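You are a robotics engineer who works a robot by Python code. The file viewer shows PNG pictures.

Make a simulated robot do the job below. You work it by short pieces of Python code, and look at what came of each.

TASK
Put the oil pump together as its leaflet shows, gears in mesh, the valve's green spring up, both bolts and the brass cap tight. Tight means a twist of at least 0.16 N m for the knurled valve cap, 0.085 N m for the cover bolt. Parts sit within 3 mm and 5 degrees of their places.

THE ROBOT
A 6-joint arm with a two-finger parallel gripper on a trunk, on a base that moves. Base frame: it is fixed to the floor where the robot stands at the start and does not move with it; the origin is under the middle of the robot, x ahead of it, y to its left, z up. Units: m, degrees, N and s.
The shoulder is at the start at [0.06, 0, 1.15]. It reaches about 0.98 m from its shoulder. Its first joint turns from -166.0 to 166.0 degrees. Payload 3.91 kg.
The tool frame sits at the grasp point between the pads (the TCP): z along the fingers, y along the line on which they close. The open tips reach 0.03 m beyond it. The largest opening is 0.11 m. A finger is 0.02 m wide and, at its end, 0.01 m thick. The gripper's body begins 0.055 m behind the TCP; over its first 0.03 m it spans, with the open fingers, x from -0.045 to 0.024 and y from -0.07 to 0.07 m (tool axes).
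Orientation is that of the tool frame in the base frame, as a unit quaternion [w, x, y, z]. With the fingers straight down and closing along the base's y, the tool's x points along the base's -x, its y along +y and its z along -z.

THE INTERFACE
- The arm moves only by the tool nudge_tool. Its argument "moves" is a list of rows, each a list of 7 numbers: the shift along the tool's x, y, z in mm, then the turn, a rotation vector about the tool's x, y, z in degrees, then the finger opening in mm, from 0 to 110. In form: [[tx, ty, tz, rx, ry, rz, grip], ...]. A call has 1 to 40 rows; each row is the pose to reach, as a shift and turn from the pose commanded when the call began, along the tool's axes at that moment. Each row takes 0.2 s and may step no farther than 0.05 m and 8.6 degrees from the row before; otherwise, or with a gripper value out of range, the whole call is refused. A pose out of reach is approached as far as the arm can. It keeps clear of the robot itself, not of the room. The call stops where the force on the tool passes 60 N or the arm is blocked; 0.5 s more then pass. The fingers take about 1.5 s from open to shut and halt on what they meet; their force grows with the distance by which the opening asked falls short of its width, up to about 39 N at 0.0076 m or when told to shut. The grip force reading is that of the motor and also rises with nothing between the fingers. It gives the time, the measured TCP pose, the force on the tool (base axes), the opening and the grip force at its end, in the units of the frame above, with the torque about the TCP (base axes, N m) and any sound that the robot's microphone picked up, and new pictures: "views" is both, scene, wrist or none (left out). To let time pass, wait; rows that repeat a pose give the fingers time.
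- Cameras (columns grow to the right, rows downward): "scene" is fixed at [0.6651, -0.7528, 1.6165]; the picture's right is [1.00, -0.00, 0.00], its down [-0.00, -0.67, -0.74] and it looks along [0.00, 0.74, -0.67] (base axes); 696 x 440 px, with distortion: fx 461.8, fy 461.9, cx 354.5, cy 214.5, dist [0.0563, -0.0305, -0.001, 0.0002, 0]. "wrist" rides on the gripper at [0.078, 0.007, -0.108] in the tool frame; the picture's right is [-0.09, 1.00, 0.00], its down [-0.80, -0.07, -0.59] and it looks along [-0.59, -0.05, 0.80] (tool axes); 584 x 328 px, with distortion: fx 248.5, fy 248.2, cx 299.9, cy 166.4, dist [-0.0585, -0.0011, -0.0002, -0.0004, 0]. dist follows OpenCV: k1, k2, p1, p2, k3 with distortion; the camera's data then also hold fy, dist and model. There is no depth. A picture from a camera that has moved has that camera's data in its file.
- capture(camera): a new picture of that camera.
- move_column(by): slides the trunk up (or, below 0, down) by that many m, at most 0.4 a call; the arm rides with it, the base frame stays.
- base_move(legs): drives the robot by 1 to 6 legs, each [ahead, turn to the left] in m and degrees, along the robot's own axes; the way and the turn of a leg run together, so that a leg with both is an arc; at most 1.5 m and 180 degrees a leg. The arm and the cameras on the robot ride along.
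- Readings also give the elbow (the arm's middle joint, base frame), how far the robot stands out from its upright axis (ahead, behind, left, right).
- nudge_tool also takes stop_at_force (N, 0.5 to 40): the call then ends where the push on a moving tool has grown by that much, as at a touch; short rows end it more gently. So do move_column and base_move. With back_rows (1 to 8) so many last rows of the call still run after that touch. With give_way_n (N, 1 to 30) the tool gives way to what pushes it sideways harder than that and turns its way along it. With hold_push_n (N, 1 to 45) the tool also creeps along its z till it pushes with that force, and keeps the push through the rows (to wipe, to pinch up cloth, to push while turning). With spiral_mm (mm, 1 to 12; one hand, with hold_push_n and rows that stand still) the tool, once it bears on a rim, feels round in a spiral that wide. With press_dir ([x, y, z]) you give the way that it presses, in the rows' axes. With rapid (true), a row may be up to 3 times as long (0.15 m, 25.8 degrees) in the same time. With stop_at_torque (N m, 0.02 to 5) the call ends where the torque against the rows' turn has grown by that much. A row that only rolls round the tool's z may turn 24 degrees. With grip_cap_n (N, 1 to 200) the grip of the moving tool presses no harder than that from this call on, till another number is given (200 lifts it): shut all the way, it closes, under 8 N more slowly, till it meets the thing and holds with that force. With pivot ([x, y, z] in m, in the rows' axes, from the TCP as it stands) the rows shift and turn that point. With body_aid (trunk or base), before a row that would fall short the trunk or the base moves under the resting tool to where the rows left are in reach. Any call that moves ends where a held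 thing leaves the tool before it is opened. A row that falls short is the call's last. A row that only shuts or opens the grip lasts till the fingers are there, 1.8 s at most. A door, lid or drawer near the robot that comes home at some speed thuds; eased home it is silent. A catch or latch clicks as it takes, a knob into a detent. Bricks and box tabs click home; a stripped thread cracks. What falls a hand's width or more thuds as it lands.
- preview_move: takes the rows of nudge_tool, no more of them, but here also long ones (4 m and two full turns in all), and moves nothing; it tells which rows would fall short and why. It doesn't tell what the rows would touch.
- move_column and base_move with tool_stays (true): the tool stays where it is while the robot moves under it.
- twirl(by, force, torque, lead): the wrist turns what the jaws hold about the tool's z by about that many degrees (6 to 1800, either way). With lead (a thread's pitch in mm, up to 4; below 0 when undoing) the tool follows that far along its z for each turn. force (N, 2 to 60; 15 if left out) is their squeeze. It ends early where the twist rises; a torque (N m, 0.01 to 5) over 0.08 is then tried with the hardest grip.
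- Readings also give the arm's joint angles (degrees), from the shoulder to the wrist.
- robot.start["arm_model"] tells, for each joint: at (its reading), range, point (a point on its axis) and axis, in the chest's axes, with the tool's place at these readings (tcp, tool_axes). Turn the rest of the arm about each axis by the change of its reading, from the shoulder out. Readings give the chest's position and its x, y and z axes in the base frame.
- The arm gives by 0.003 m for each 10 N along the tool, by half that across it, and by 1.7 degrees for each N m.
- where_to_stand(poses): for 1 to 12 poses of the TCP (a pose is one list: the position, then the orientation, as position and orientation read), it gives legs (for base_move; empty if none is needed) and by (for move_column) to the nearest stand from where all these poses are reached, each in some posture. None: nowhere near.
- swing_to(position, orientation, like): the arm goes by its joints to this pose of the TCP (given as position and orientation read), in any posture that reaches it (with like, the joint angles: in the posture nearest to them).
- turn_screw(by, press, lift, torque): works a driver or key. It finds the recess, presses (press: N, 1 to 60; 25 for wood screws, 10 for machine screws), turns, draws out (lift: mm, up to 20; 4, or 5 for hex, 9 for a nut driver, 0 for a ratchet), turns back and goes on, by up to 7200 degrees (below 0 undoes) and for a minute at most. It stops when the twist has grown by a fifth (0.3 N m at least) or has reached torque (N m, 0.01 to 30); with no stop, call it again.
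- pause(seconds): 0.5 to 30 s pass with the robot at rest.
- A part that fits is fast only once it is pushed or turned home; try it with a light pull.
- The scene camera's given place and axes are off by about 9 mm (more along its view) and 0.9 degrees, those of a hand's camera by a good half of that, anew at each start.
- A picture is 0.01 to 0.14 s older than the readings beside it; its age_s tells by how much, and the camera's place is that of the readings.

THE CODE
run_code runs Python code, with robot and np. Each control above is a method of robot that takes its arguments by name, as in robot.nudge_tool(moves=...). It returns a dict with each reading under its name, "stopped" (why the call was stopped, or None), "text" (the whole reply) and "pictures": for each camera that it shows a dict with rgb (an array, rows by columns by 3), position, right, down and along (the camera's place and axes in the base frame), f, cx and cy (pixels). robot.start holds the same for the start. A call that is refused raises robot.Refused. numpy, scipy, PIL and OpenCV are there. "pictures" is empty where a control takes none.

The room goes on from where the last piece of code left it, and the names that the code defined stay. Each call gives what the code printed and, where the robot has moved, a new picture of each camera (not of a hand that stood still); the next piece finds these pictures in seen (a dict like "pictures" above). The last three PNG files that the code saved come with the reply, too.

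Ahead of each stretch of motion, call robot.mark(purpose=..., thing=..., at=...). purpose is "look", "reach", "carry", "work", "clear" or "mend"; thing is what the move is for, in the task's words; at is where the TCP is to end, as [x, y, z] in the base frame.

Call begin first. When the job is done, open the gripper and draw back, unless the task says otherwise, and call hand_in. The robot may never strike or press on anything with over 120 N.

Request:
begin()

```text
The code runs in /workdir/runs/start0.
time: 0.0
position: [0.4096, 0.1315, 1.2105]
orientation: [0.001, 0.0, 1.0, 0.0]
force: [-0.2, 0.2, -0.3]
moment: [0.01, -0.03, 0.02]
gripper_width: 0.11
grip_force: 0.1
joint angles: [-20.7, -1.7, 0.0, 118.8, 0.0, 62.9, 20.7]
elbow: [0.0844, 0.0073, 1.55]
trunk travel left (down, up): [-0.575, 0.035]
robot x, y, heading: [0.0022, -0.0015, 0.2]
stands out: [0.461, 0.26, 0.263, 0.263]
chest position: [-0.0002, -0.0014, 1.1479]
chest axes: [[1.0, 0.0, 0.0], [0.0, 1.0, 0.0], [0.0, 0.0, 1.0]]
at 0 s; pictures: scene, wrist
```

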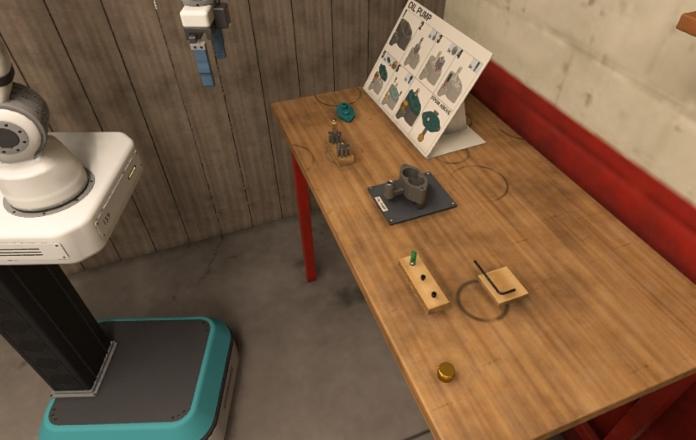

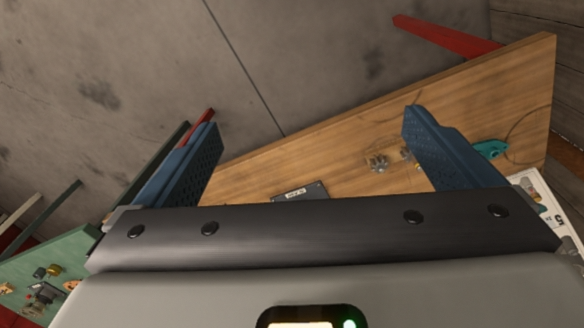

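```python
import numpy as np, cv2, json
from PIL import Image
s=robot.start
for k,v in s.items():
    if k!='pictures': print(k,':',v)
for c,p in s['pictures'].items():
    print(c,{k:(v if k!='rgb' else v.shape) for k,v in p.items()})
def crop(rgb,box,sc,name):
    x0,y0,x1,y1=box
    im=cv2.resize(np.ascontiguousarray(rgb[y0:y1,x0:x1]),None,fx=sc,fy=sc,interpolation=cv2.INTER_CUBIC)
    Image.fromarray(im).save(name)
rgb=s['pictures']['scene']['rgb']
crop(rgb,(350,0,510,165),6,'a.png')
crop(rgb,(300,90,480,240),6,'b.png')
crop(rgb,(380,235,550,400),6,'c.png')
```

```text
stopped : None
text : time: 0.0
position: [0.4096, 0.1315, 1.2105]
orientation: [0.001, 0.0, 1.0, 0.0]
force: [-0.2, 0.2, -0.3]
moment: [0.01, -0.03, 0.02]
gripper_width: 0.11
grip_force: 0.1
joint angles: [-20.7, -1.7, 0.0, 118.8, 0.0, 62.9, 20.7]
elbow: [0.0844, 0.0073, 1.55]
trunk travel left (down, up): [-0.575, 0.035]
robot x, y, heading: [0.0022, -0.0015, 0.2]
stands out: [0.461, 0.26, 0.263, 0.263]
chest position: [-0.0002, -0.0014, 1.1479]
chest axes: [[1.0, 0.0, 0.0], [0.0, 1.0, 0.0], [0.0, 0.0, 1.0]]
time : 0.0
position : [0.4096, 0.1315, 1.2105]
orientation : [0.001, 0.0, 1.0, 0.0]
force : [-0.2, 0.2, -0.3]
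moment : [0.01, -0.03, 0.02]
gripper_width : 0.11
grip_force : 0.1
joint angles : [-20.7, -1.7, 0.0, 118.8, 0.0, 62.9, 20.7]
elbow : [0.0844, 0.0073, 1.55]
trunk travel left (down, up) : [-0.575, 0.035]
robot x, y, heading : [0.0022, -0.0015, 0.2]
stands out : [0.461, 0.26, 0.263, 0.263]
chest position : [-0.0002, -0.0014, 1.1479]
chest axes : [[1.0, 0.0, 0.0], [0.0, 1.0, 0.0], [0.0, 0.0, 1.0]]
arm_model : {'at': [-20.71, -1.67, 0.0, 118.76, 0.0, 62.91, 20.71], 'range': [[-164.0, 164.0], [-84.0, 118.0], [0.0, 0.0], [2.0, 147.0], [-164.0, 164.0], [-115.0, 115.0], [-172.0, 172.0]], 'point': [[0.06, 0.0, -0.1598], [0.0599, 0.0, 0.0002], [0.0567, -0.0013, 0.1201], [0.0843, 0.0092, 0.4011], [0.199, 0.0525, 0.3808], [0.4086, 0.1318, 0.2663], [0.4086, 0.1318, 0.1963]], 'axis': [[0.0, 0.0, -1.0], [-0.3537, 0.9354, 0.0], [0.0, 0.0, 0.0], [-0.3537, 0.9354, 0.0], [0.8328, 0.3149, -0.4553], [-0.3537, 0.9354, -0.0001], [0.0001, 0.0, -1.0]], 'slides': [False, False, False, False, False, False, False], 'tcp': [0.4086, 0.1318, 0.0613], 'tool_axes': [[-1.0, -0.0001, -0.0001], [-0.0001, 1.0, 0.0], [0.0001, 0.0, -1.0]]}
scene {'position': array([ 0.6651, -0.7528,  1.6165]), 'right': array([ 1.    , -0.0018,  0.    ]), 'down': array([-0.0012, -0.6728, -0.7398]), 'along': array([ 0.0013,  0.7398, -0.6728]), 'f': 461.8, 'cx': 354.5, 'cy': 214.5, 'fy': 461.9, 'dist': array([ 0.0563, -0.0305, -0.001 ,  0.0002,  0.    ]), 'model': 'radial', 'age_s': 0.104, 'rgb': (440, 696, 3)}
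wrist {'position': array([0.3323, 0.1385, 1.3206]), 'right': array([ 8.830e-02,  9.961e-01, -9.000e-04]), 'down': array([ 0.8006, -0.0705,  0.595 ]), 'along': array([ 0.5926, -0.0533, -0.8037]), 'f': 248.5, 'cx': 299.9, 'cy': 166.4, 'fy': 248.2, 'dist': array([-0.0585, -0.0011, -0.0002, -0.0004,  0.    ]), 'model': 'radial', 'age_s': 0.099, 'rgb': (328, 584, 3)}
at 0 s; pictures: a.png, b.png, c.png
```

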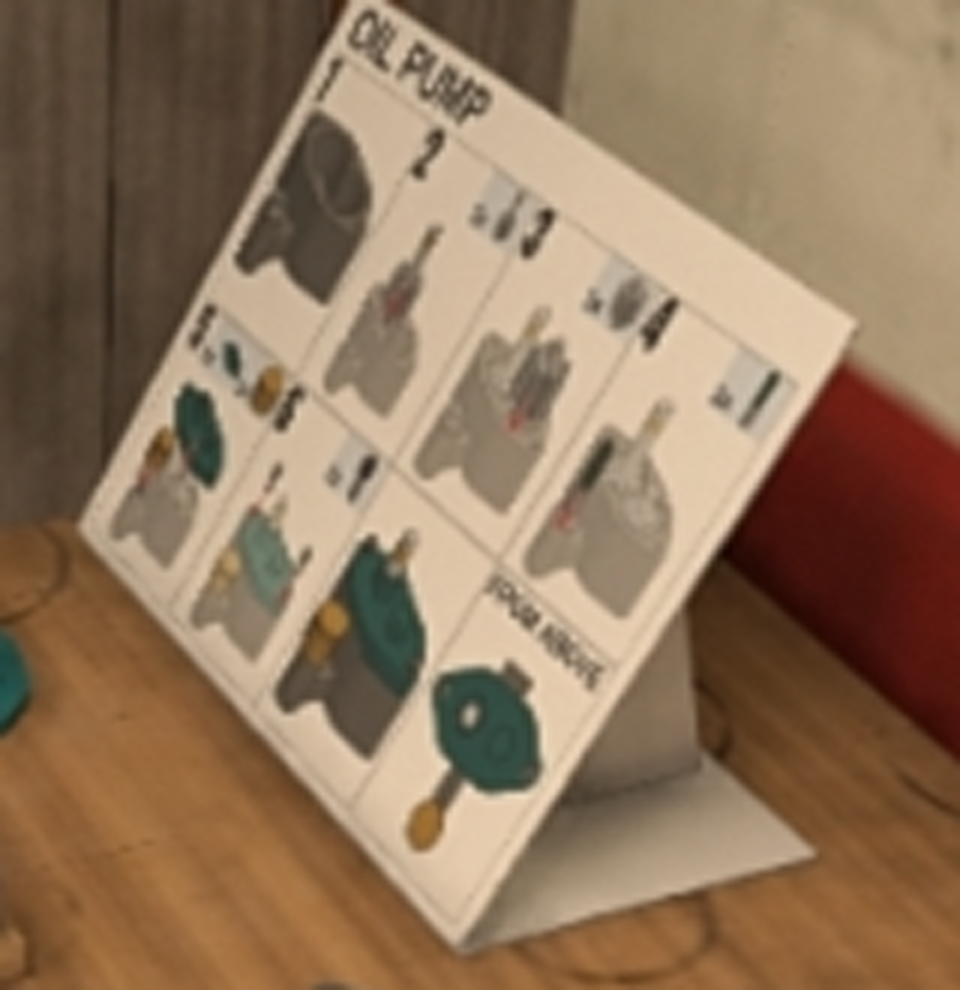

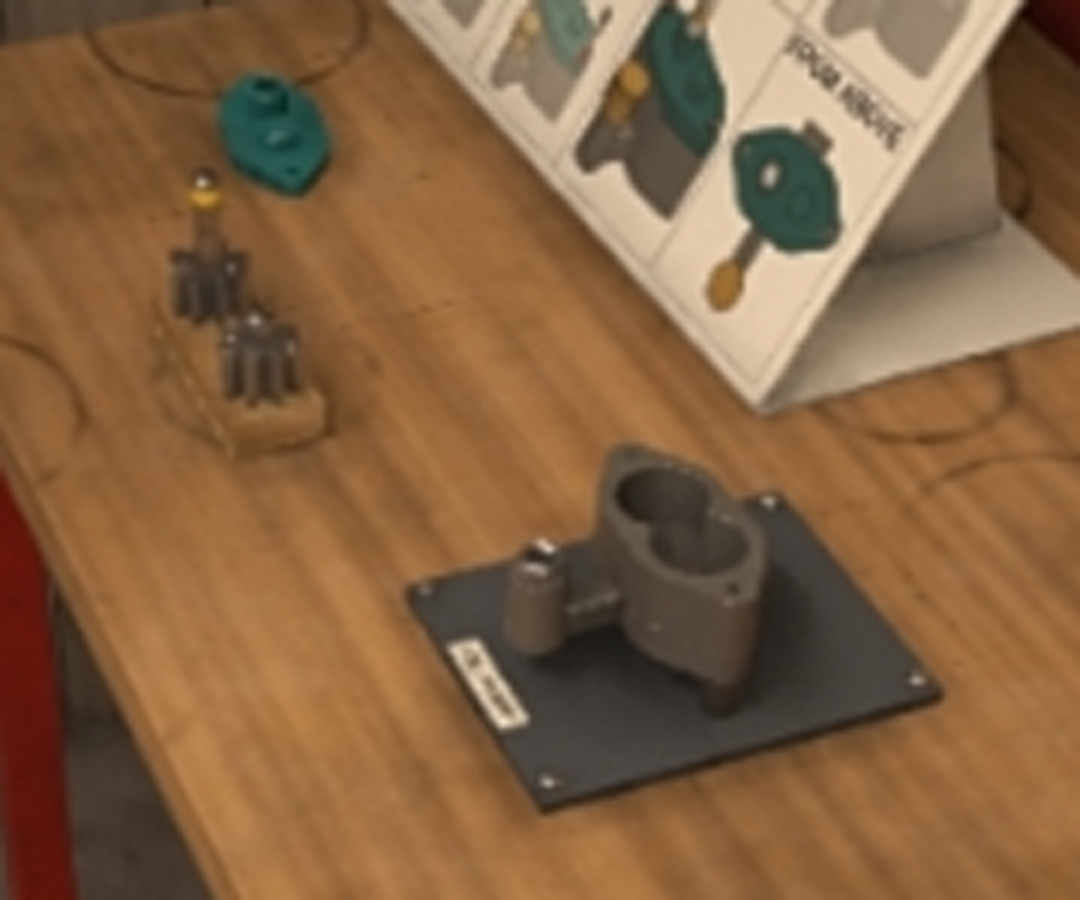

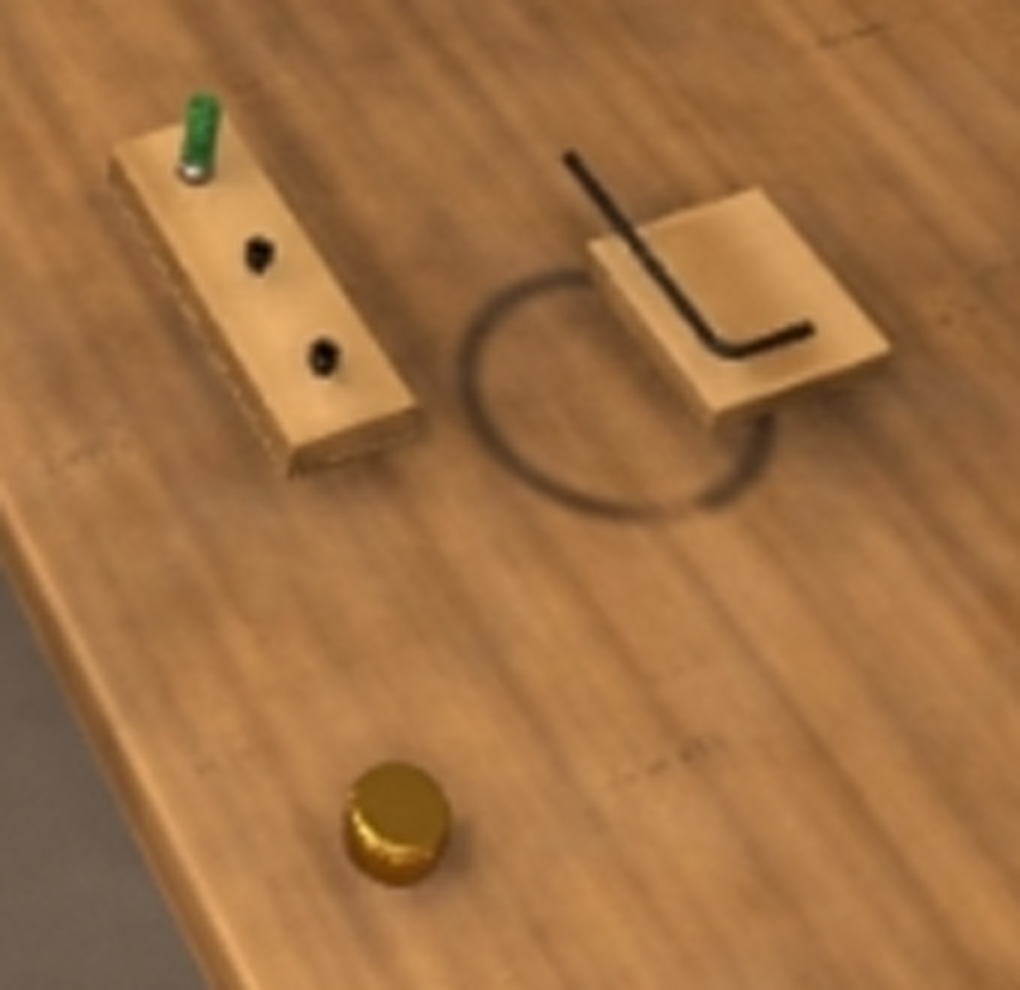

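```python
from scipy.spatial.transform import Rotation as Rot
from scipy.optimize import least_squares
np.set_printoptions(precision=4,suppress=True,linewidth=150)
def Kmat(p): return np.array([[p['f'],0,p['cx']],[0,p.get('fy',p['f']),p['cy']],[0,0,1.]])
def Rc(p):
    R=np.array([p['right'],p['down'],p['along']]).T
    U,_,Vt=np.linalg.svd(R); return U@Vt
def ray(p,uv):
    n=cv2.undistortPointsIter(np.array([[uv]],float),Kmat(p),np.array(p['dist'],float),None,None,(3,50,1e-10))[0,0]
    d=Rc(p)@np.array([n[0],n[1],1.]); return d/np.linalg.norm(d)
def proj(p,X):
    X=np.atleast_2d(np.array(X,float))
    Y=(X-p['position'])@Rc(p)
    uv,_=cv2.projectPoints(Y,np.zeros(3),np.zeros(3),Kmat(p),np.array(p['dist'],float))
    return uv[:,0,:]
def onz(p,uv,z):
    d=ray(p,uv); o=np.array(p['position']); return o+d*(z-o[2])/d[2]
def tri(obs):
    A=np.zeros((3,3));b=np.zeros(3)
    for p,uv in obs:
        d=ray(p,uv);M=np.eye(3)-np.outer(d,d);A+=M;b+=M@p['position']
    X=np.linalg.solve(A,b)
    return X,[proj(p,X)[0]-uv for p,uv in obs]
S0=s['pictures']['scene'];W0=s['pictures']['wrist']
crop(W0['rgb'],(250,20,584,260),4,'a.png')
crop(S0['rgb'],(260,80,400,200),7,'b.png')
print(tri([(S0,(272,103)),(W0,(555,32))]))
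print(tri([(S0,(343,143)),(W0,(376,161))]))
print(tri([(S0,(368,189)),(W0,(321,180))]))
```

```text
(array([0.4099, 0.5467, 0.9014]), [array([-0.3826,  0.4007]), array([0.5755, 0.8933])])
(array([0.6299, 0.2661, 0.9327]), [array([-2.6022,  3.0368]), array([2.7715, 4.6105])])
(array([0.701 , 0.1542, 0.8789]), [array([ 0.0527, -0.0572]), array([-0.0435, -0.0732])])
at 0 s; pictures: a.png, b.png
```

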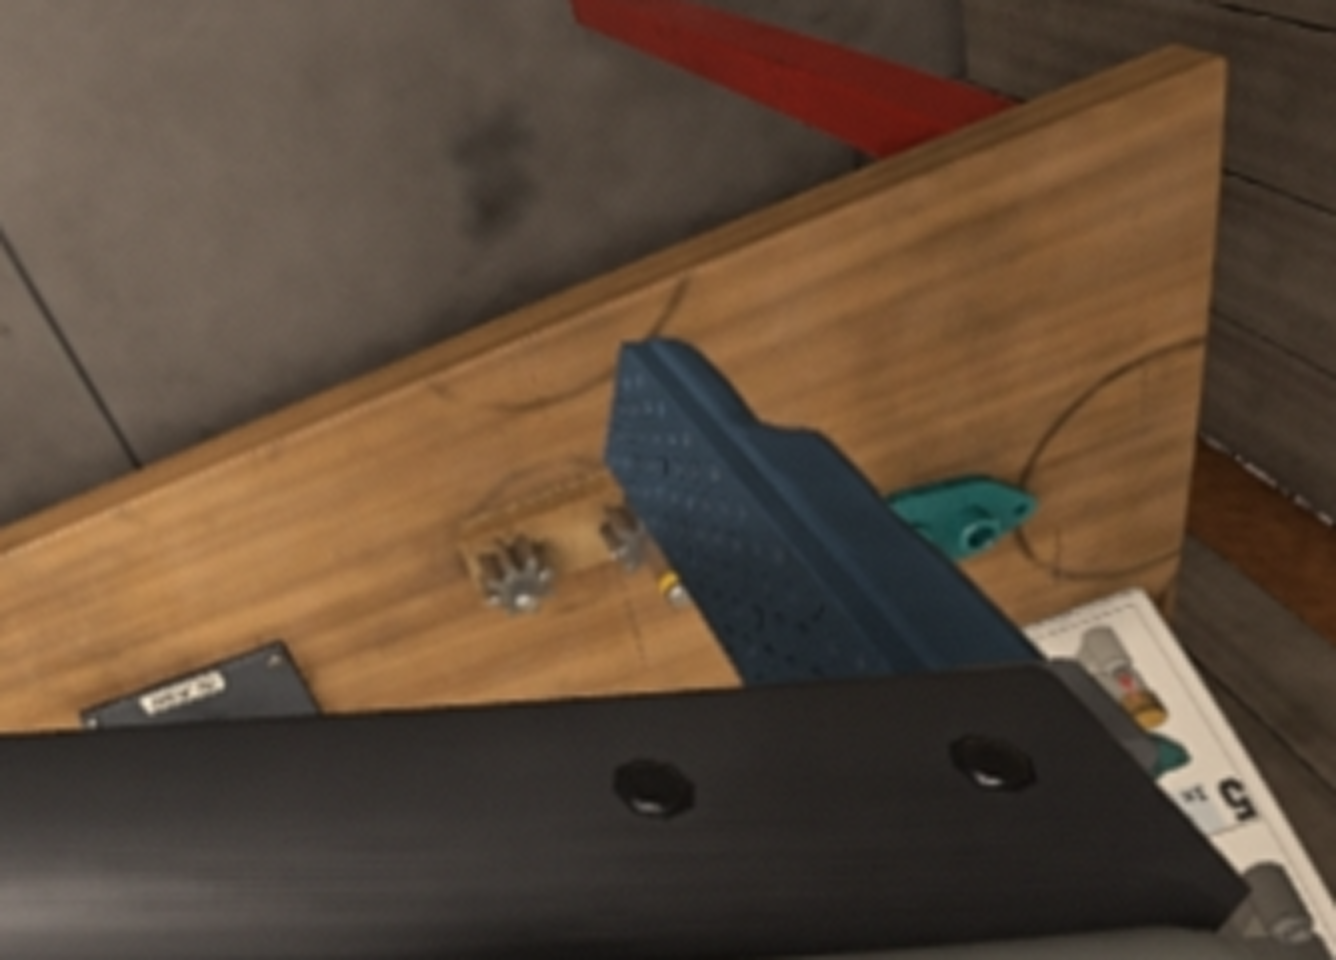

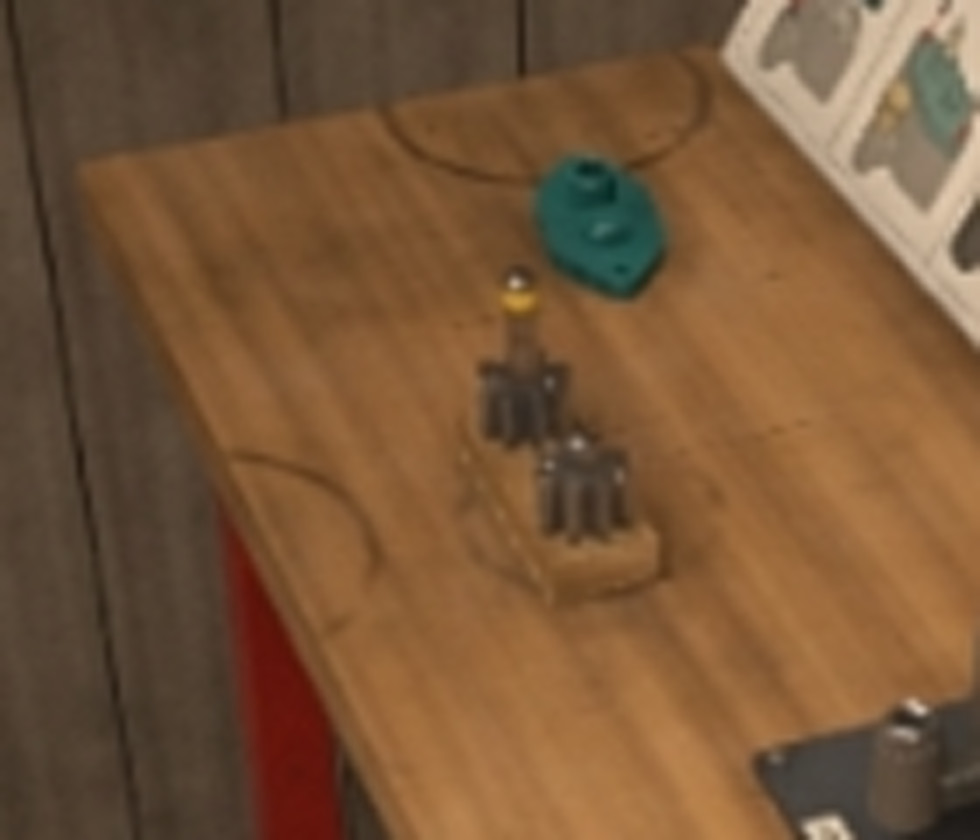

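```python
def ortho(p,z,xr,yr,res,name=None,grid=None):
    # image up = +x, left = +y
    xs=np.arange(xr[1],xr[0],-res); ys=np.arange(yr[1],yr[0],-res)
    X,Y=np.meshgrid(xs,ys,indexing='ij')
    P=np.stack([X,Y,np.full_like(X,z)],-1).reshape(-1,3)
    uv=proj(p,P).reshape(X.shape+(2,)).astype(np.float32)
    im=cv2.remap(p['rgb'],uv[...,0],uv[...,1],cv2.INTER_CUBIC)
    if grid:
        for x in np.arange(np.ceil(xr[0]/grid)*grid,xr[1],grid):
            r=int(round((xr[1]-x)/res)); cv2.line(im,(0,r),(12,r),(0,255,255),1); cv2.putText(im,'%.3f'%x,(14,r+4),0,0.4,(0,255,255),1)
            for y in np.arange(np.ceil(yr[0]/grid)*grid,yr[1],grid):
                c=int(round((yr[1]-y)/res)); cv2.circle(im,(c,r),1,(0,255,255),-1)
        for y in np.arange(np.ceil(yr[0]/grid)*grid,yr[1],grid):
            c=int(round((yr[1]-y)/res)); cv2.line(im,(c,0),(c,12),(0,255,255),1); cv2.putText(im,'%.3f'%y,(c-18,24),0,0.4,(0,255,255),1)
    if name: Image.fromarray(im).save(name)
    return im
ortho(S0,0.88,(0.35,1.4),(-0.55,0.85),0.001,'a.png',0.1)
src=np.float32([[409,-2],[493,53.5],[427,158.5],[362.5,88]])
dst=np.float32([[0,0],[1400,0],[1400,1000],[0,1000]])
H=cv2.getPerspectiveTransform(src,dst)
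Image.fromarray(cv2.warpPerspective(S0['rgb'],H,(1400,1000),flags=cv2.INTER_LANCZOS4)).save('b.png')
for nm,uv in dict(tc=(271.5,103.5),tf=(430,438),lf1=(427,158.5),lf2=(362.5,88),cap=(446,376),pl1=(368,189),pl2=(390,224),pl3=(457,205),pl4=(430,172),cover=(345.5,113)).items():
    print(nm,onz(S0,uv,0.88))
```

```text
tc [0.402  0.5849 0.88  ]
tf [ 0.7815 -0.4534  0.88  ]
lf1 [0.8647 0.2836 0.88  ]
lf2 [0.6946 0.6902 0.88  ]
cap [ 0.8216 -0.352   0.88  ]
pl1 [0.7008 0.1526 0.88  ]
pl2 [0.7487 0.0242 0.88  ]
pl3 [0.9144 0.0907 0.88  ]
pl4 [0.8654 0.2228 0.88  ]
cover [0.6393 0.5265 0.88  ]
at 0 s; pictures: a.png, b.png
```

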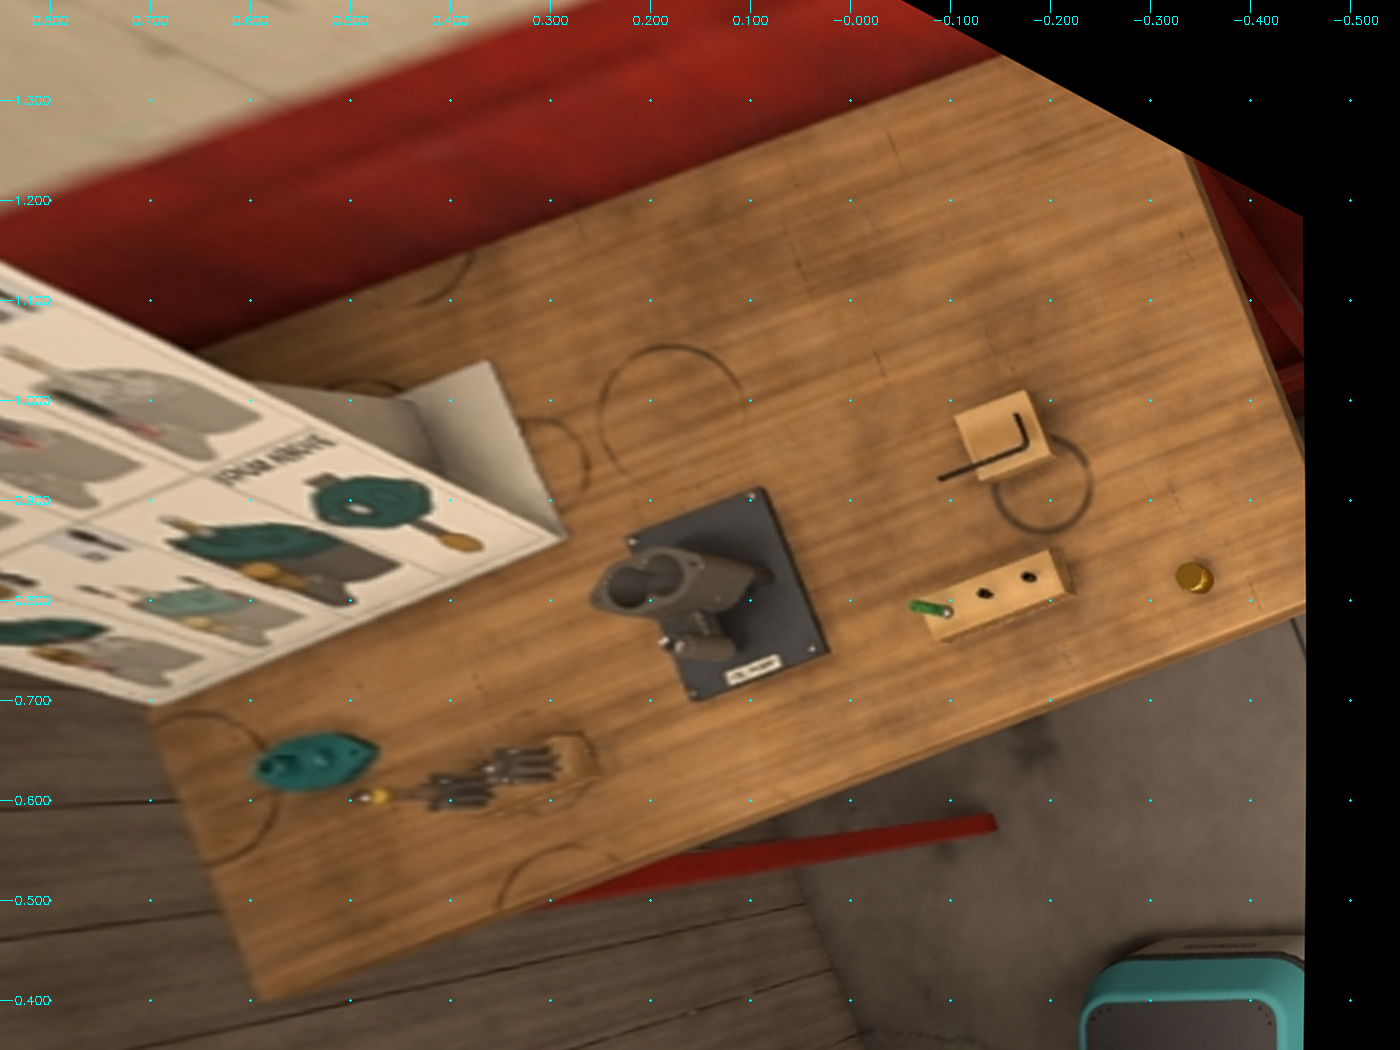

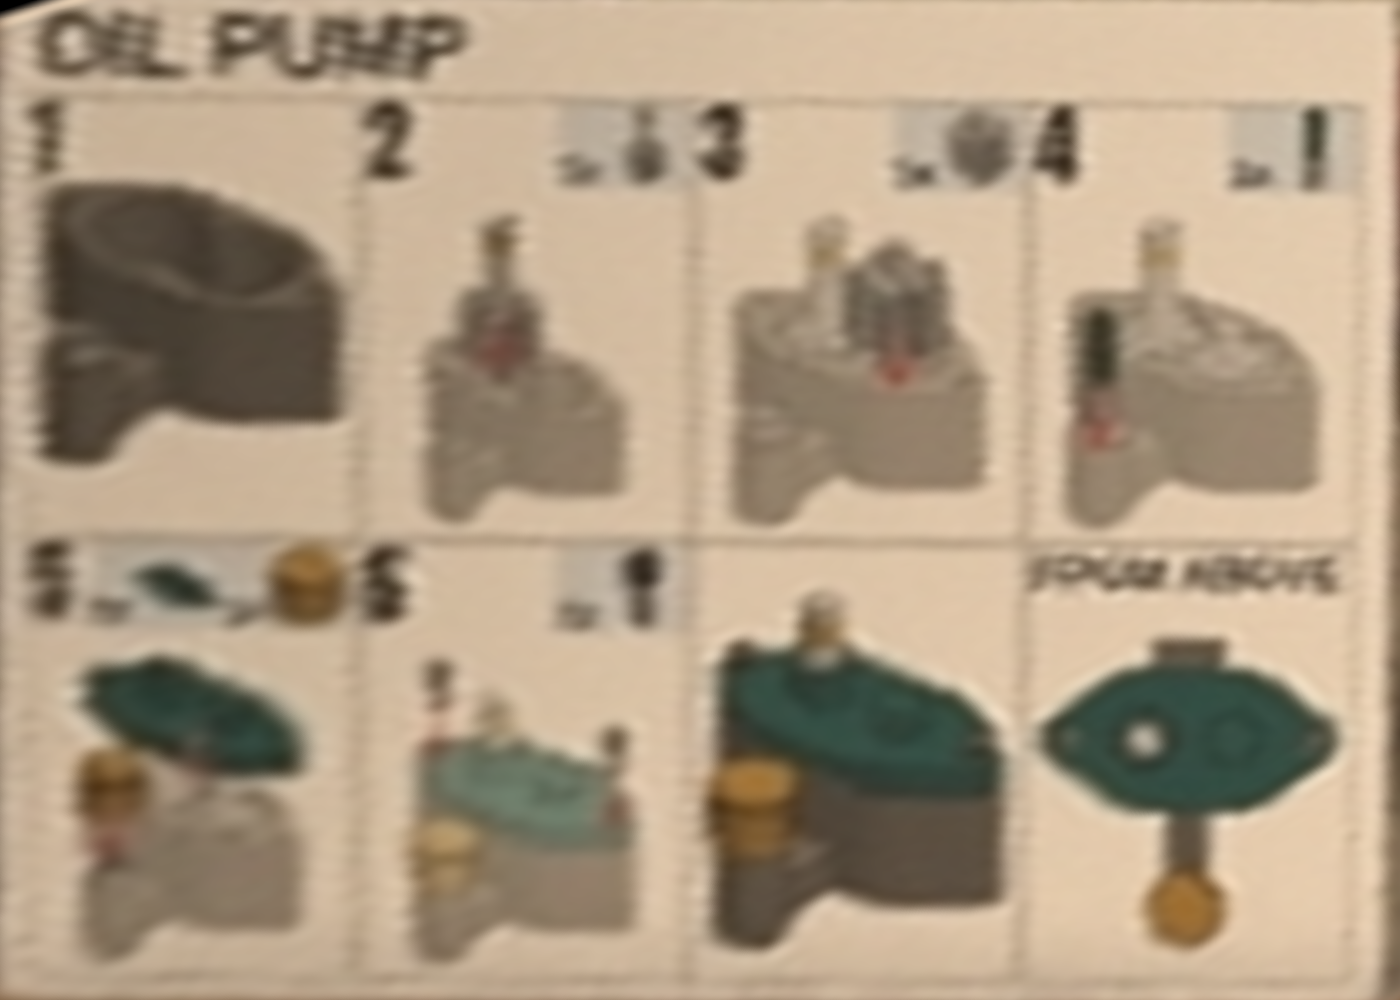

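```python
def q_of(R):
    q=Rot.from_matrix(R).as_quat(); return [q[3],q[0],q[1],q[2]]
def R_of(q): return Rot.from_quat([q[1],q[2],q[3],q[0]]).as_matrix()
def Rdown(yaw): return Rot.from_euler('z',yaw,degrees=True).as_matrix()@np.diag([-1.,1,-1])
for uv in [(138,150),(127,133),(100,245)]:
    print(onz(S0,uv,0.99))
pts=[(0.61,0.35,0.99),(0.63,0.29,0.96),(0.81,0.14,1.0),(0.64,0.52,0.91),(0.82,-0.35,0.91),(0.8,-0.15,0.94),(0.81,0.14,1.12),(0.64,0.52,1.08),(0.82,-0.35,1.05)]
r=robot.where_to_stand(poses=[list(p)+q_of(Rdown(20)) for p in pts]); print(r['text'])
import inspect
print([m for m in dir(robot) if not m.startswith('_')])
```

```text
[0.1581 0.1618 0.99  ]
[0.1069 0.2347 0.99  ]
[ 0.1939 -0.1475  0.99  ]
legs: [[0.3, 0.0]]
by: 0.0
['Refused', 'start']
at 0 s; pictures: scene, wrist
```

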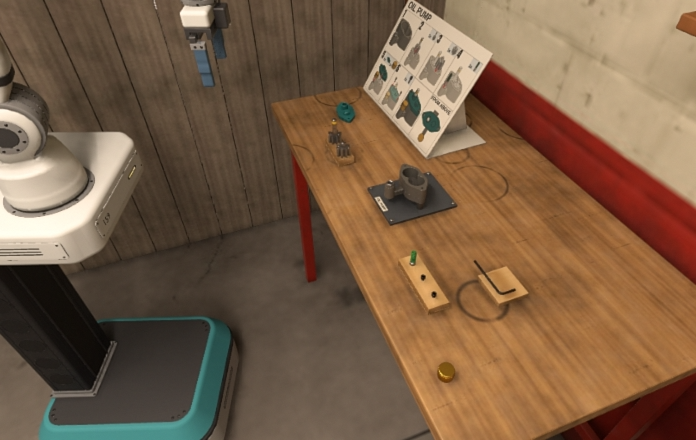

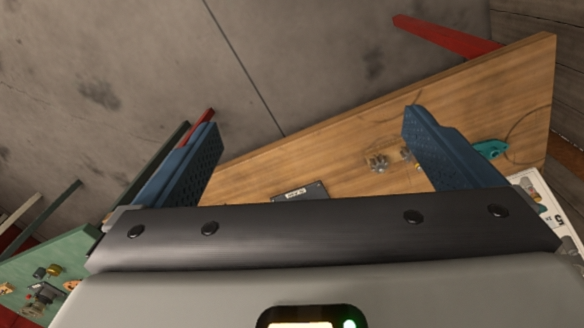

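```python
LOG=[]
def keep(r,name):
    global last
    last=r
    w=robot.capture(camera='wrist')['pictures']['wrist']
    LOG.append(dict(name=name,pic=w,pos=np.array(r['position']),R=R_of(r['orientation']),width=r['gripper_width']))
    return w
LOG.append(dict(name='start',pic=W0,pos=np.array(s['position']),R=R_of(s['orientation']),width=0.11))
robot.mark(purpose='reach',thing='drive gear',at=[0.68,0.13,1.21])
r=robot.base_move(legs=[[0.27,0]])
print(r['text'])
W1=keep(r,'base')
crop(W1['rgb'],(0,0,584,230),3,'a.png')
print({k:v for k,v in W1.items() if k!='rgb'})
```

```text
time: 2.4
position: [0.6766, 0.1316, 1.2118]
orientation: [0.001, 0.0, 1.0, 0.0]
force: [-0.1, 0.3, -0.6]
moment: [0.02, 0.02, 0.0]
gripper_width: 0.11
grip_force: 0.1
joint angles: [-20.7, -1.7, 0.0, 118.7, 0.0, 62.9, 20.7]
elbow: [0.3501, 0.0112, 1.5485]
trunk travel left (down, up): [-0.575, 0.035]
robot x, y, heading: [0.2655, 0.0008, 0.1]
stands out: [0.461, 0.26, 0.263, 0.263]
chest position: [0.2667, 0.0005, 1.1498]
chest axes: [[1.0, 0.0002, 0.0004], [-0.0002, 1.0, 0.0], [-0.0004, 0.0, 1.0]]
{'position': array([0.5981, 0.1395, 1.3202]), 'right': array([0.0889, 0.9961, 0.0003]), 'down': array([ 0.8009, -0.0716,  0.5946]), 'along': array([ 0.5923, -0.0526, -0.8041]), 'f': 248.5, 'cx': 299.9, 'cy': 166.4, 'fy': 248.2, 'dist': array([-0.0585, -0.0011, -0.0002, -0.0004,  0.    ]), 'model': 'radial', 'age_s': 0.088}
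at 2 s; pictures: scene, wrist, a.png
```

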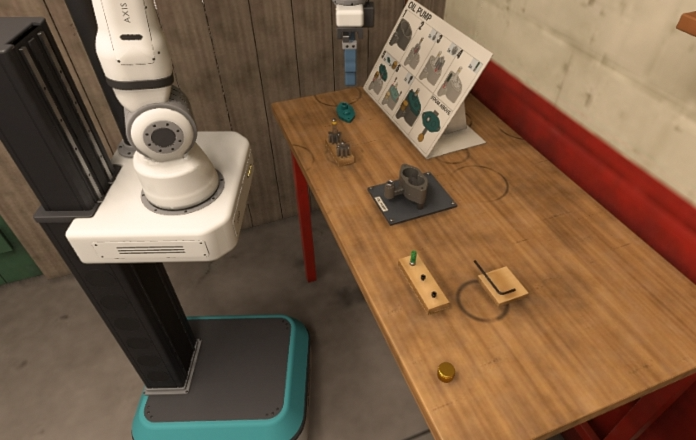

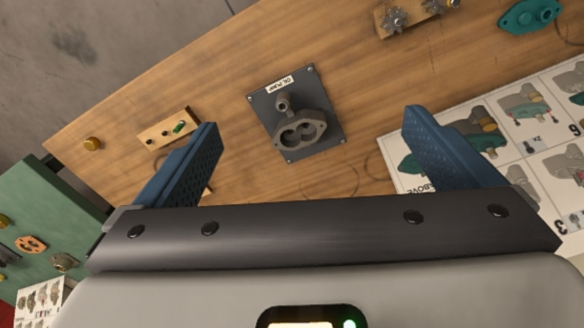

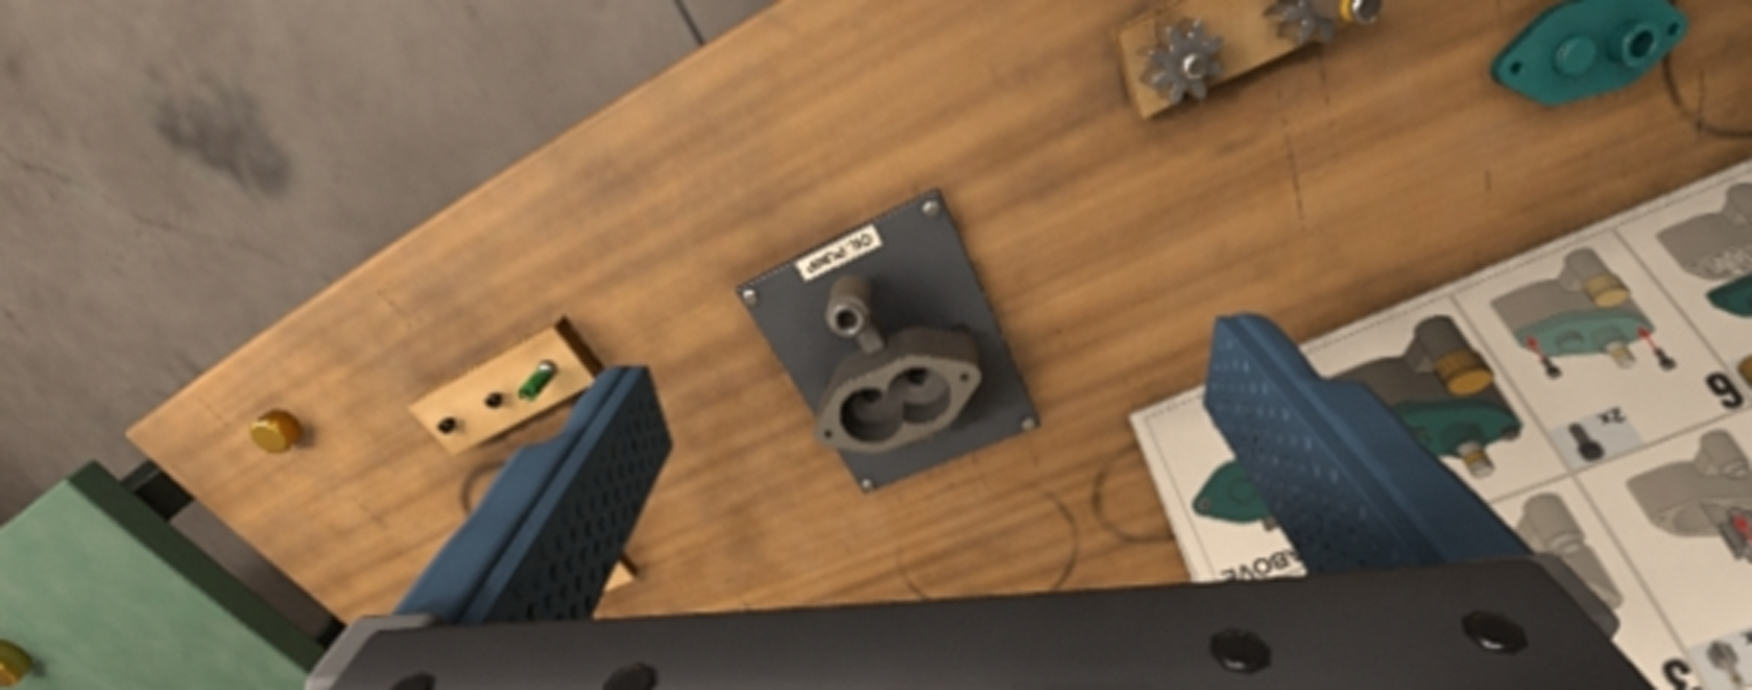

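```python
def zoom(p,box,sc,name=None,pts=None,step=10,gamma=1.0,lines=None):
    x0,y0,x1,y1=box
    rgb=p['rgb'] if isinstance(p,dict) else p
    M=np.array([[sc,0,-x0*sc],[0,sc,-y0*sc]],float)   # out = (uv-u0)*sc exactly
    im=cv2.warpAffine(np.ascontiguousarray(rgb),M,(int((x1-x0)*sc),int((y1-y0)*sc)),flags=cv2.INTER_CUBIC)
    if gamma!=1: im=(255*(im/255.)**gamma).astype(np.uint8)
    for x in range(int(np.ceil(x0/step)*step),int(x1),step):
        cv2.line(im,(int((x-x0)*sc),0),(int((x-x0)*sc),8),(0,255,255),1); cv2.putText(im,str(x),(int((x-x0)*sc)-12,20),0,0.4,(0,255,255),1)
    for y in range(int(np.ceil(y0/step)*step),int(y1),step):
        cv2.line(im,(0,int((y-y0)*sc)),(8,int((y-y0)*sc)),(0,255,255),1); cv2.putText(im,str(y),(10,int((y-y0)*sc)+4),0,0.4,(0,255,255),1)
    if pts is not None:
        for u,v in pts:
            if np.isfinite(u) and abs(u)<5000 and abs(v)<5000: cv2.circle(im,(int(round((u-x0)*sc)),int(round((v-y0)*sc))),1,(255,0,255),-1)
    if name: Image.fromarray(im).save(name)
    return im
zoom(W1,(235,55,355,170),9,'a.png')
zoom(W1,(365,0,575,50),8,'b.png')
zoom(S0,(360,155,465,230),11,'c.png')
```

```text
at 2 s; pictures: a.png, b.png, c.png
```

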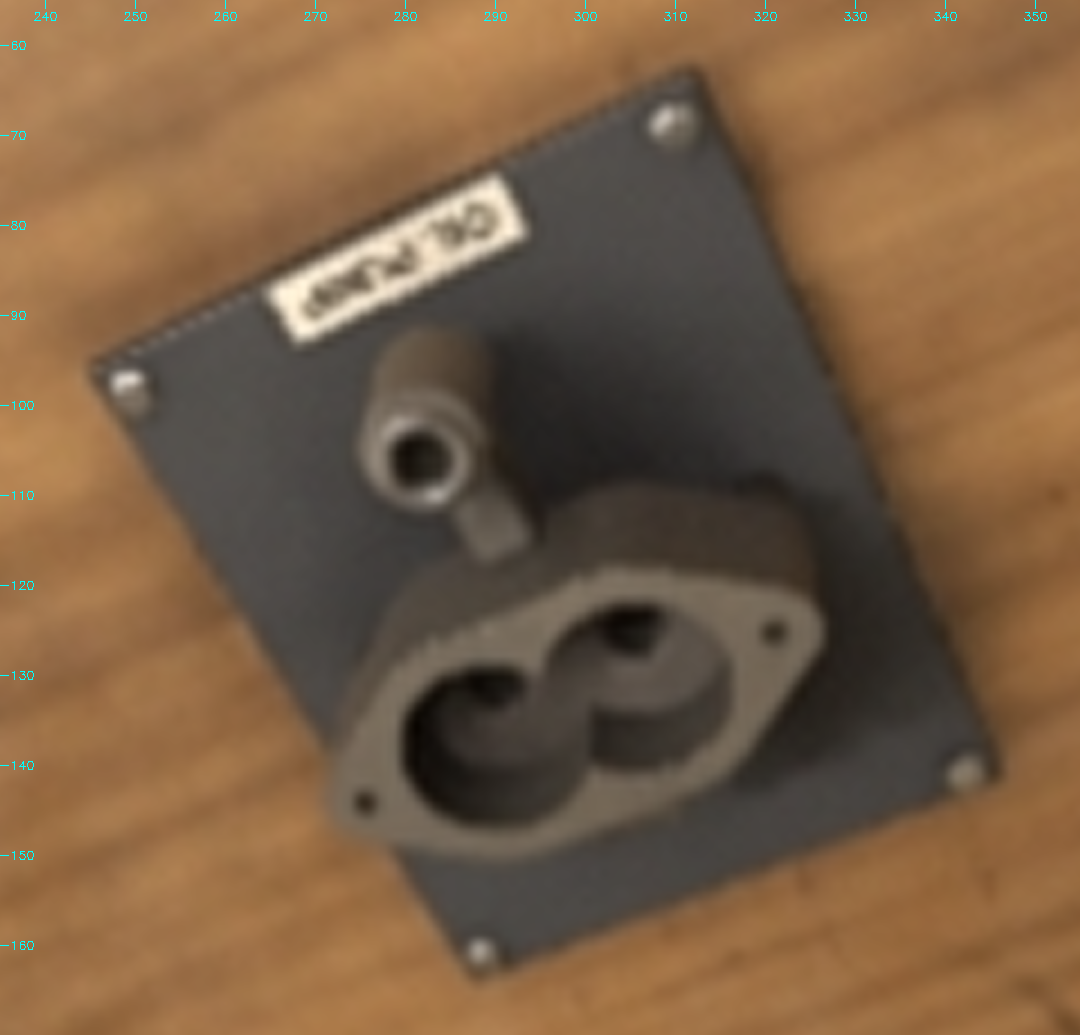

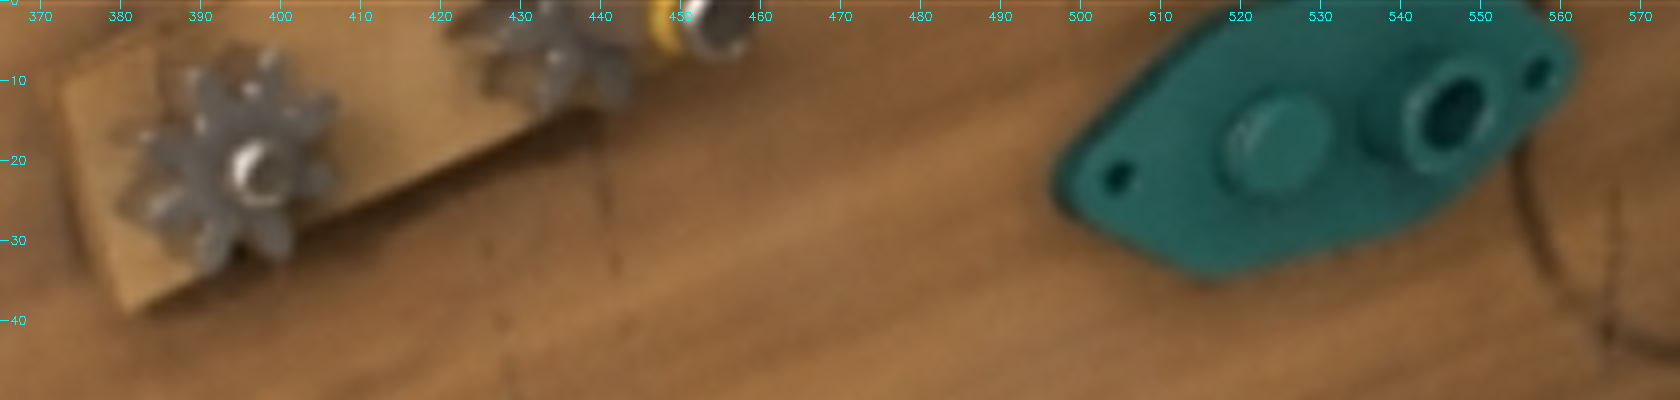

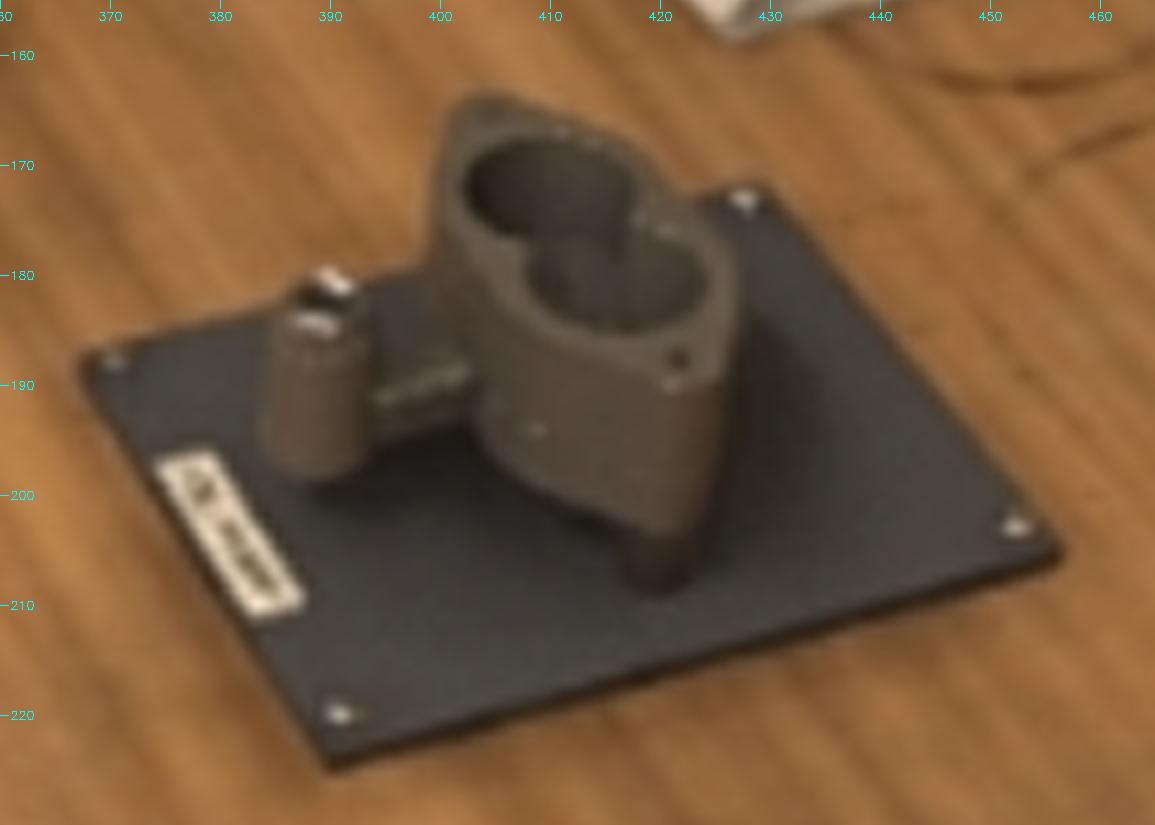

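```python
OB={
'FL':[(W1,(309.7,68.8)),(S0,(370.4,187.7)),(W0,(318.3,185))],
'FR':[(W1,(249.4,98.3)),(S0,(391.0,219.9)),(W0,(273.3,200.8))],
'BL':[(W1,(342.2,141.0)),(S0,(427.7,173.2))],
'BR':[(W1,(288.4,160.8)),(S0,(452.4,202.9))],
'vbore':[(W1,(281.6,106.1)),(S0,(389.5,182.3))],
'hL':[(W1,(321.0,125.2)),(S0,(404.5,165.3))],
'hR':[(W1,(275.6,144.2)),(S0,(421.8,187.5))],
'idtop':[(W1,(398.0,21.9)),(S0,(342.4,143.3)),(W0,(381,170))],
'drtop':[(W1,(454.9,3.1)),(S0,(333.9,120.0)),(W0,(420,168.5))],
'cvS':[(W1,(546.6,14.1)),(S0,(344.3,104.0)),(W0,(495.8,155))],
'cvR':[(W1,(504.9,22.1)),(S0,(348.9,118.6))],
'cvL':[(W1,(557.3,9.4)),(W0,(505,147.3))],
'cap':[(W1,(90.3,144.5)),(S0,(446.5,370))],
'b1':[(W1,(164.7,133.5)),(S0,(423.2,277))],
'b2':[(W1,(148.7,142.3)),(S0,(434,294))],
'vtop':[(W1,(176,130.5)),(S0,(413.7,252))],
}
PT={}
for k,o in OB.items():
    X,e=tri(o);PT[k]=X;print(k,X,np.round(e,1).tolist())
    if len(o)==3: print('    wrist only',tri([o[0],o[2]])[0])
print(np.linalg.norm(PT['hL']-PT['hR']),np.degrees(np.arctan2(*(PT['hL']-PT['hR'])[[1,0]])))
```

```text
FL [0.7092 0.1466 0.8889] [[0.2, -2.6], [1.1, 0.0], [-0.2, 0.7]]
    wrist only [0.7161 0.1467 0.8786]
FR [0.7537 0.0343 0.8842] [[0.3, -1.8], [1.0, -0.2], [-0.5, 0.4]]
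    wrist only [0.7593 0.0327 0.8776]
BL [0.8562 0.2007 0.8935] [[-0.1, -0.5], [0.3, -0.2]]
BR [0.9009 0.0884 0.8879] [[0.2, 0.5], [-0.4, 0.3]]
vbore [0.7499 0.0964 0.9466] [[-0.3, -1.1], [0.7, -0.3]]
hL [0.7886 0.1574 0.9502] [[-0.1, -0.4], [0.2, -0.1]]
hR [0.8216 0.0768 0.9458] [[-0.0, -0.0], [0.0, -0.0]]
idtop [0.64   0.2703 0.9376] [[0.7, -5.4], [1.8, 0.3], [0.0, 1.1]]
    wrist only [0.6484 0.2748 0.9237]
drtop [0.6174 0.329  0.9707] [[2.5, -7.0], [2.0, 0.7], [-0.3, 1.6]]
    wrist only [0.6262 0.3366 0.9551]
cvS [0.6399 0.5108 0.9163] [[3.9, -4.3], [1.2, 1.0], [-1.0, 1.3]]
    wrist only [0.648  0.5241 0.9   ]
cvR [0.654  0.4442 0.9102] [[-0.1, -2.4], [1.1, -0.4]]
cvL [0.6425 0.5555 0.8827] [[0.6, 0.1], [-0.4, -0.1]]
cap [ 0.825  -0.339   0.8764] [[-0.0, -0.1], [0.1, -0.0]]
b1 [ 0.8059 -0.1466  0.8949] [[-0.2, -0.6], [0.5, -0.2]]
b2 [ 0.8224 -0.1888  0.8943] [[-0.3, -0.6], [0.6, -0.2]]
vtop [ 0.7884 -0.104   0.923 ] [[-0.2, -0.5], [0.5, -0.2]]
0.08724960144614943 112.26322740533206
at 2 s; pictures: none, as the robot has not moved
```

```python
from scipy.spatial.transform import Slerp
from scipy.interpolate import CubicSpline
class C: pass
C.p=np.array([0.6763,0.1319,1.2118]); C.R=Rdown(0); C.g=110.
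def path_rows(wps,R1=None,g=None,vmax=0.04,amax=7.5,rnd=0.03,nmin=2,rspan=(0,1),gspan=(0,1),ease=True):
    P=[C.p]+[np.array(w,float) for w in wps]
    # polyline with rounded corners
    pts=[P[0]]
    for i in range(1,len(P)-1):
        a,b,c=P[i-1],P[i],P[i+1]
        la,lc=np.linalg.norm(a-b),np.linalg.norm(c-b)
        rr=rnd[i-1] if hasattr(rnd,'__len__') else rnd
        ra,rc=min(rr,la*(0.5 if i>1 else 0.95)),min(rr,lc*(0.5 if i<len(P)-2 else 0.95))
        A=b+(a-b)/la*ra;Cc=b+(c-b)/lc*rc
        for t in np.linspace(0,1,15): pts.append((1-t)**2*A+2*t*(1-t)*b+t*t*Cc)
    pts.append(P[-1]);pts=np.array(pts)
    d=np.r_[0,np.cumsum(np.linalg.norm(np.diff(pts,axis=0),axis=1))];L=d[-1]
    R1=C.R if R1 is None else R1
    rv=Rot.from_matrix(C.R.T@R1).as_rotvec(degrees=True) if np.ndim(R1)==2 else np.array(R1,float)
    ang=np.linalg.norm(rv)
    g=C.g if g is None else g
    for n in range(nmin,200):
        w=np.ones(n)
        if ease and n>=3:
            k=min(3,n//2)
            for j in range(k): w[j]=min(w[j],(j+1)/(k+0.7)); w[n-1-j]=min(w[n-1-j],(j+0.7)/(k+0.7))
        u=np.cumsum(w)/w.sum()
        ur=np.clip((u-rspan[0])/(rspan[1]-rspan[0]),0,1)
        if np.diff(np.r_[0,u]).max()*L<=vmax and np.diff(np.r_[0,ur]).max()*ang<=amax: break
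    ug=np.clip((u-gspan[0])/(gspan[1]-gspan[0]),0,1)
    rows=[]
    for a,b,c in zip(u,ur,ug):
        p=np.array([np.interp(a*L,d,pts[:,k]) for k in range(3)]) if L>0 else P[-1]
        rows.append([float(x) for x in np.r_[1000*C.R.T@(p-C.p),rv*b,C.g+(g-C.g)*c]])
    return rows,P[-1],C.R@Rot.from_rotvec(rv,degrees=True).as_matrix(),g
def yaw_of(R): return np.degrees(np.arctan2(-R[1,0],-R[0,0]))
def brief(r):
    R=R_of(r['orientation'])
    print('t',r['time'],'stopped',r['stopped'],'pos',r['position'],'cmd',C.p,'yaw %.1f'%yaw_of(R),'z-axis',R[:,2],'F',r['force'],'M',r['moment'],'w',r['gripper_width'],'gf',r['grip_force'],'q',r['joint angles'],r.get('sound',''))
def go(wps,R1=None,g=None,name='',opts={},**kw):
    rows,p,R,g=path_rows(wps,R1,g,**kw)
    r=robot.nudge_tool(moves=rows,**opts)
    if r['stopped'] or 'hold_push_n' in opts or 'give_way_n' in opts:
        C.p=np.array(r['position']);C.R=R;print(r['text'])
    else: C.p,C.R=p,R
    C.g=g
    brief(r);w=keep(r,name);LOG[-1]['cmd']=C.p.copy();LOG[-1]['cmdR']=C.R.copy()
    return r,w
YAW=22.
nn=np.array([np.cos(np.radians(YAW)),np.sin(np.radians(YAW)),0]);tt=np.array([-nn[1],nn[0],0]);zz=np.array([0,0,1.])
robot.mark(purpose='reach',thing='drive gear',at=[0.623,0.334,0.965])
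r,W2=go([(0.625,0.322,1.075)],Rdown(YAW),g=45,name='gear_hi')
zoom(W2,(0,0,584,220),3,'a.png',step=50)
```

```text
t 5.0 stopped None pos [0.6242, 0.3217, 1.0745] cmd [0.625 0.322 1.075] yaw 21.8 z-axis [ 0.0023 -0.0016 -1.    ] F [0.0, -0.3, 0.2] M [0.03, -0.03, 0.03] w 0.0449 gf 0.1 q [-47.4, 17.4, 0.0, 119.0, -0.3, 43.7, 25.8]
at 5 s; pictures: scene, wrist, a.png
```

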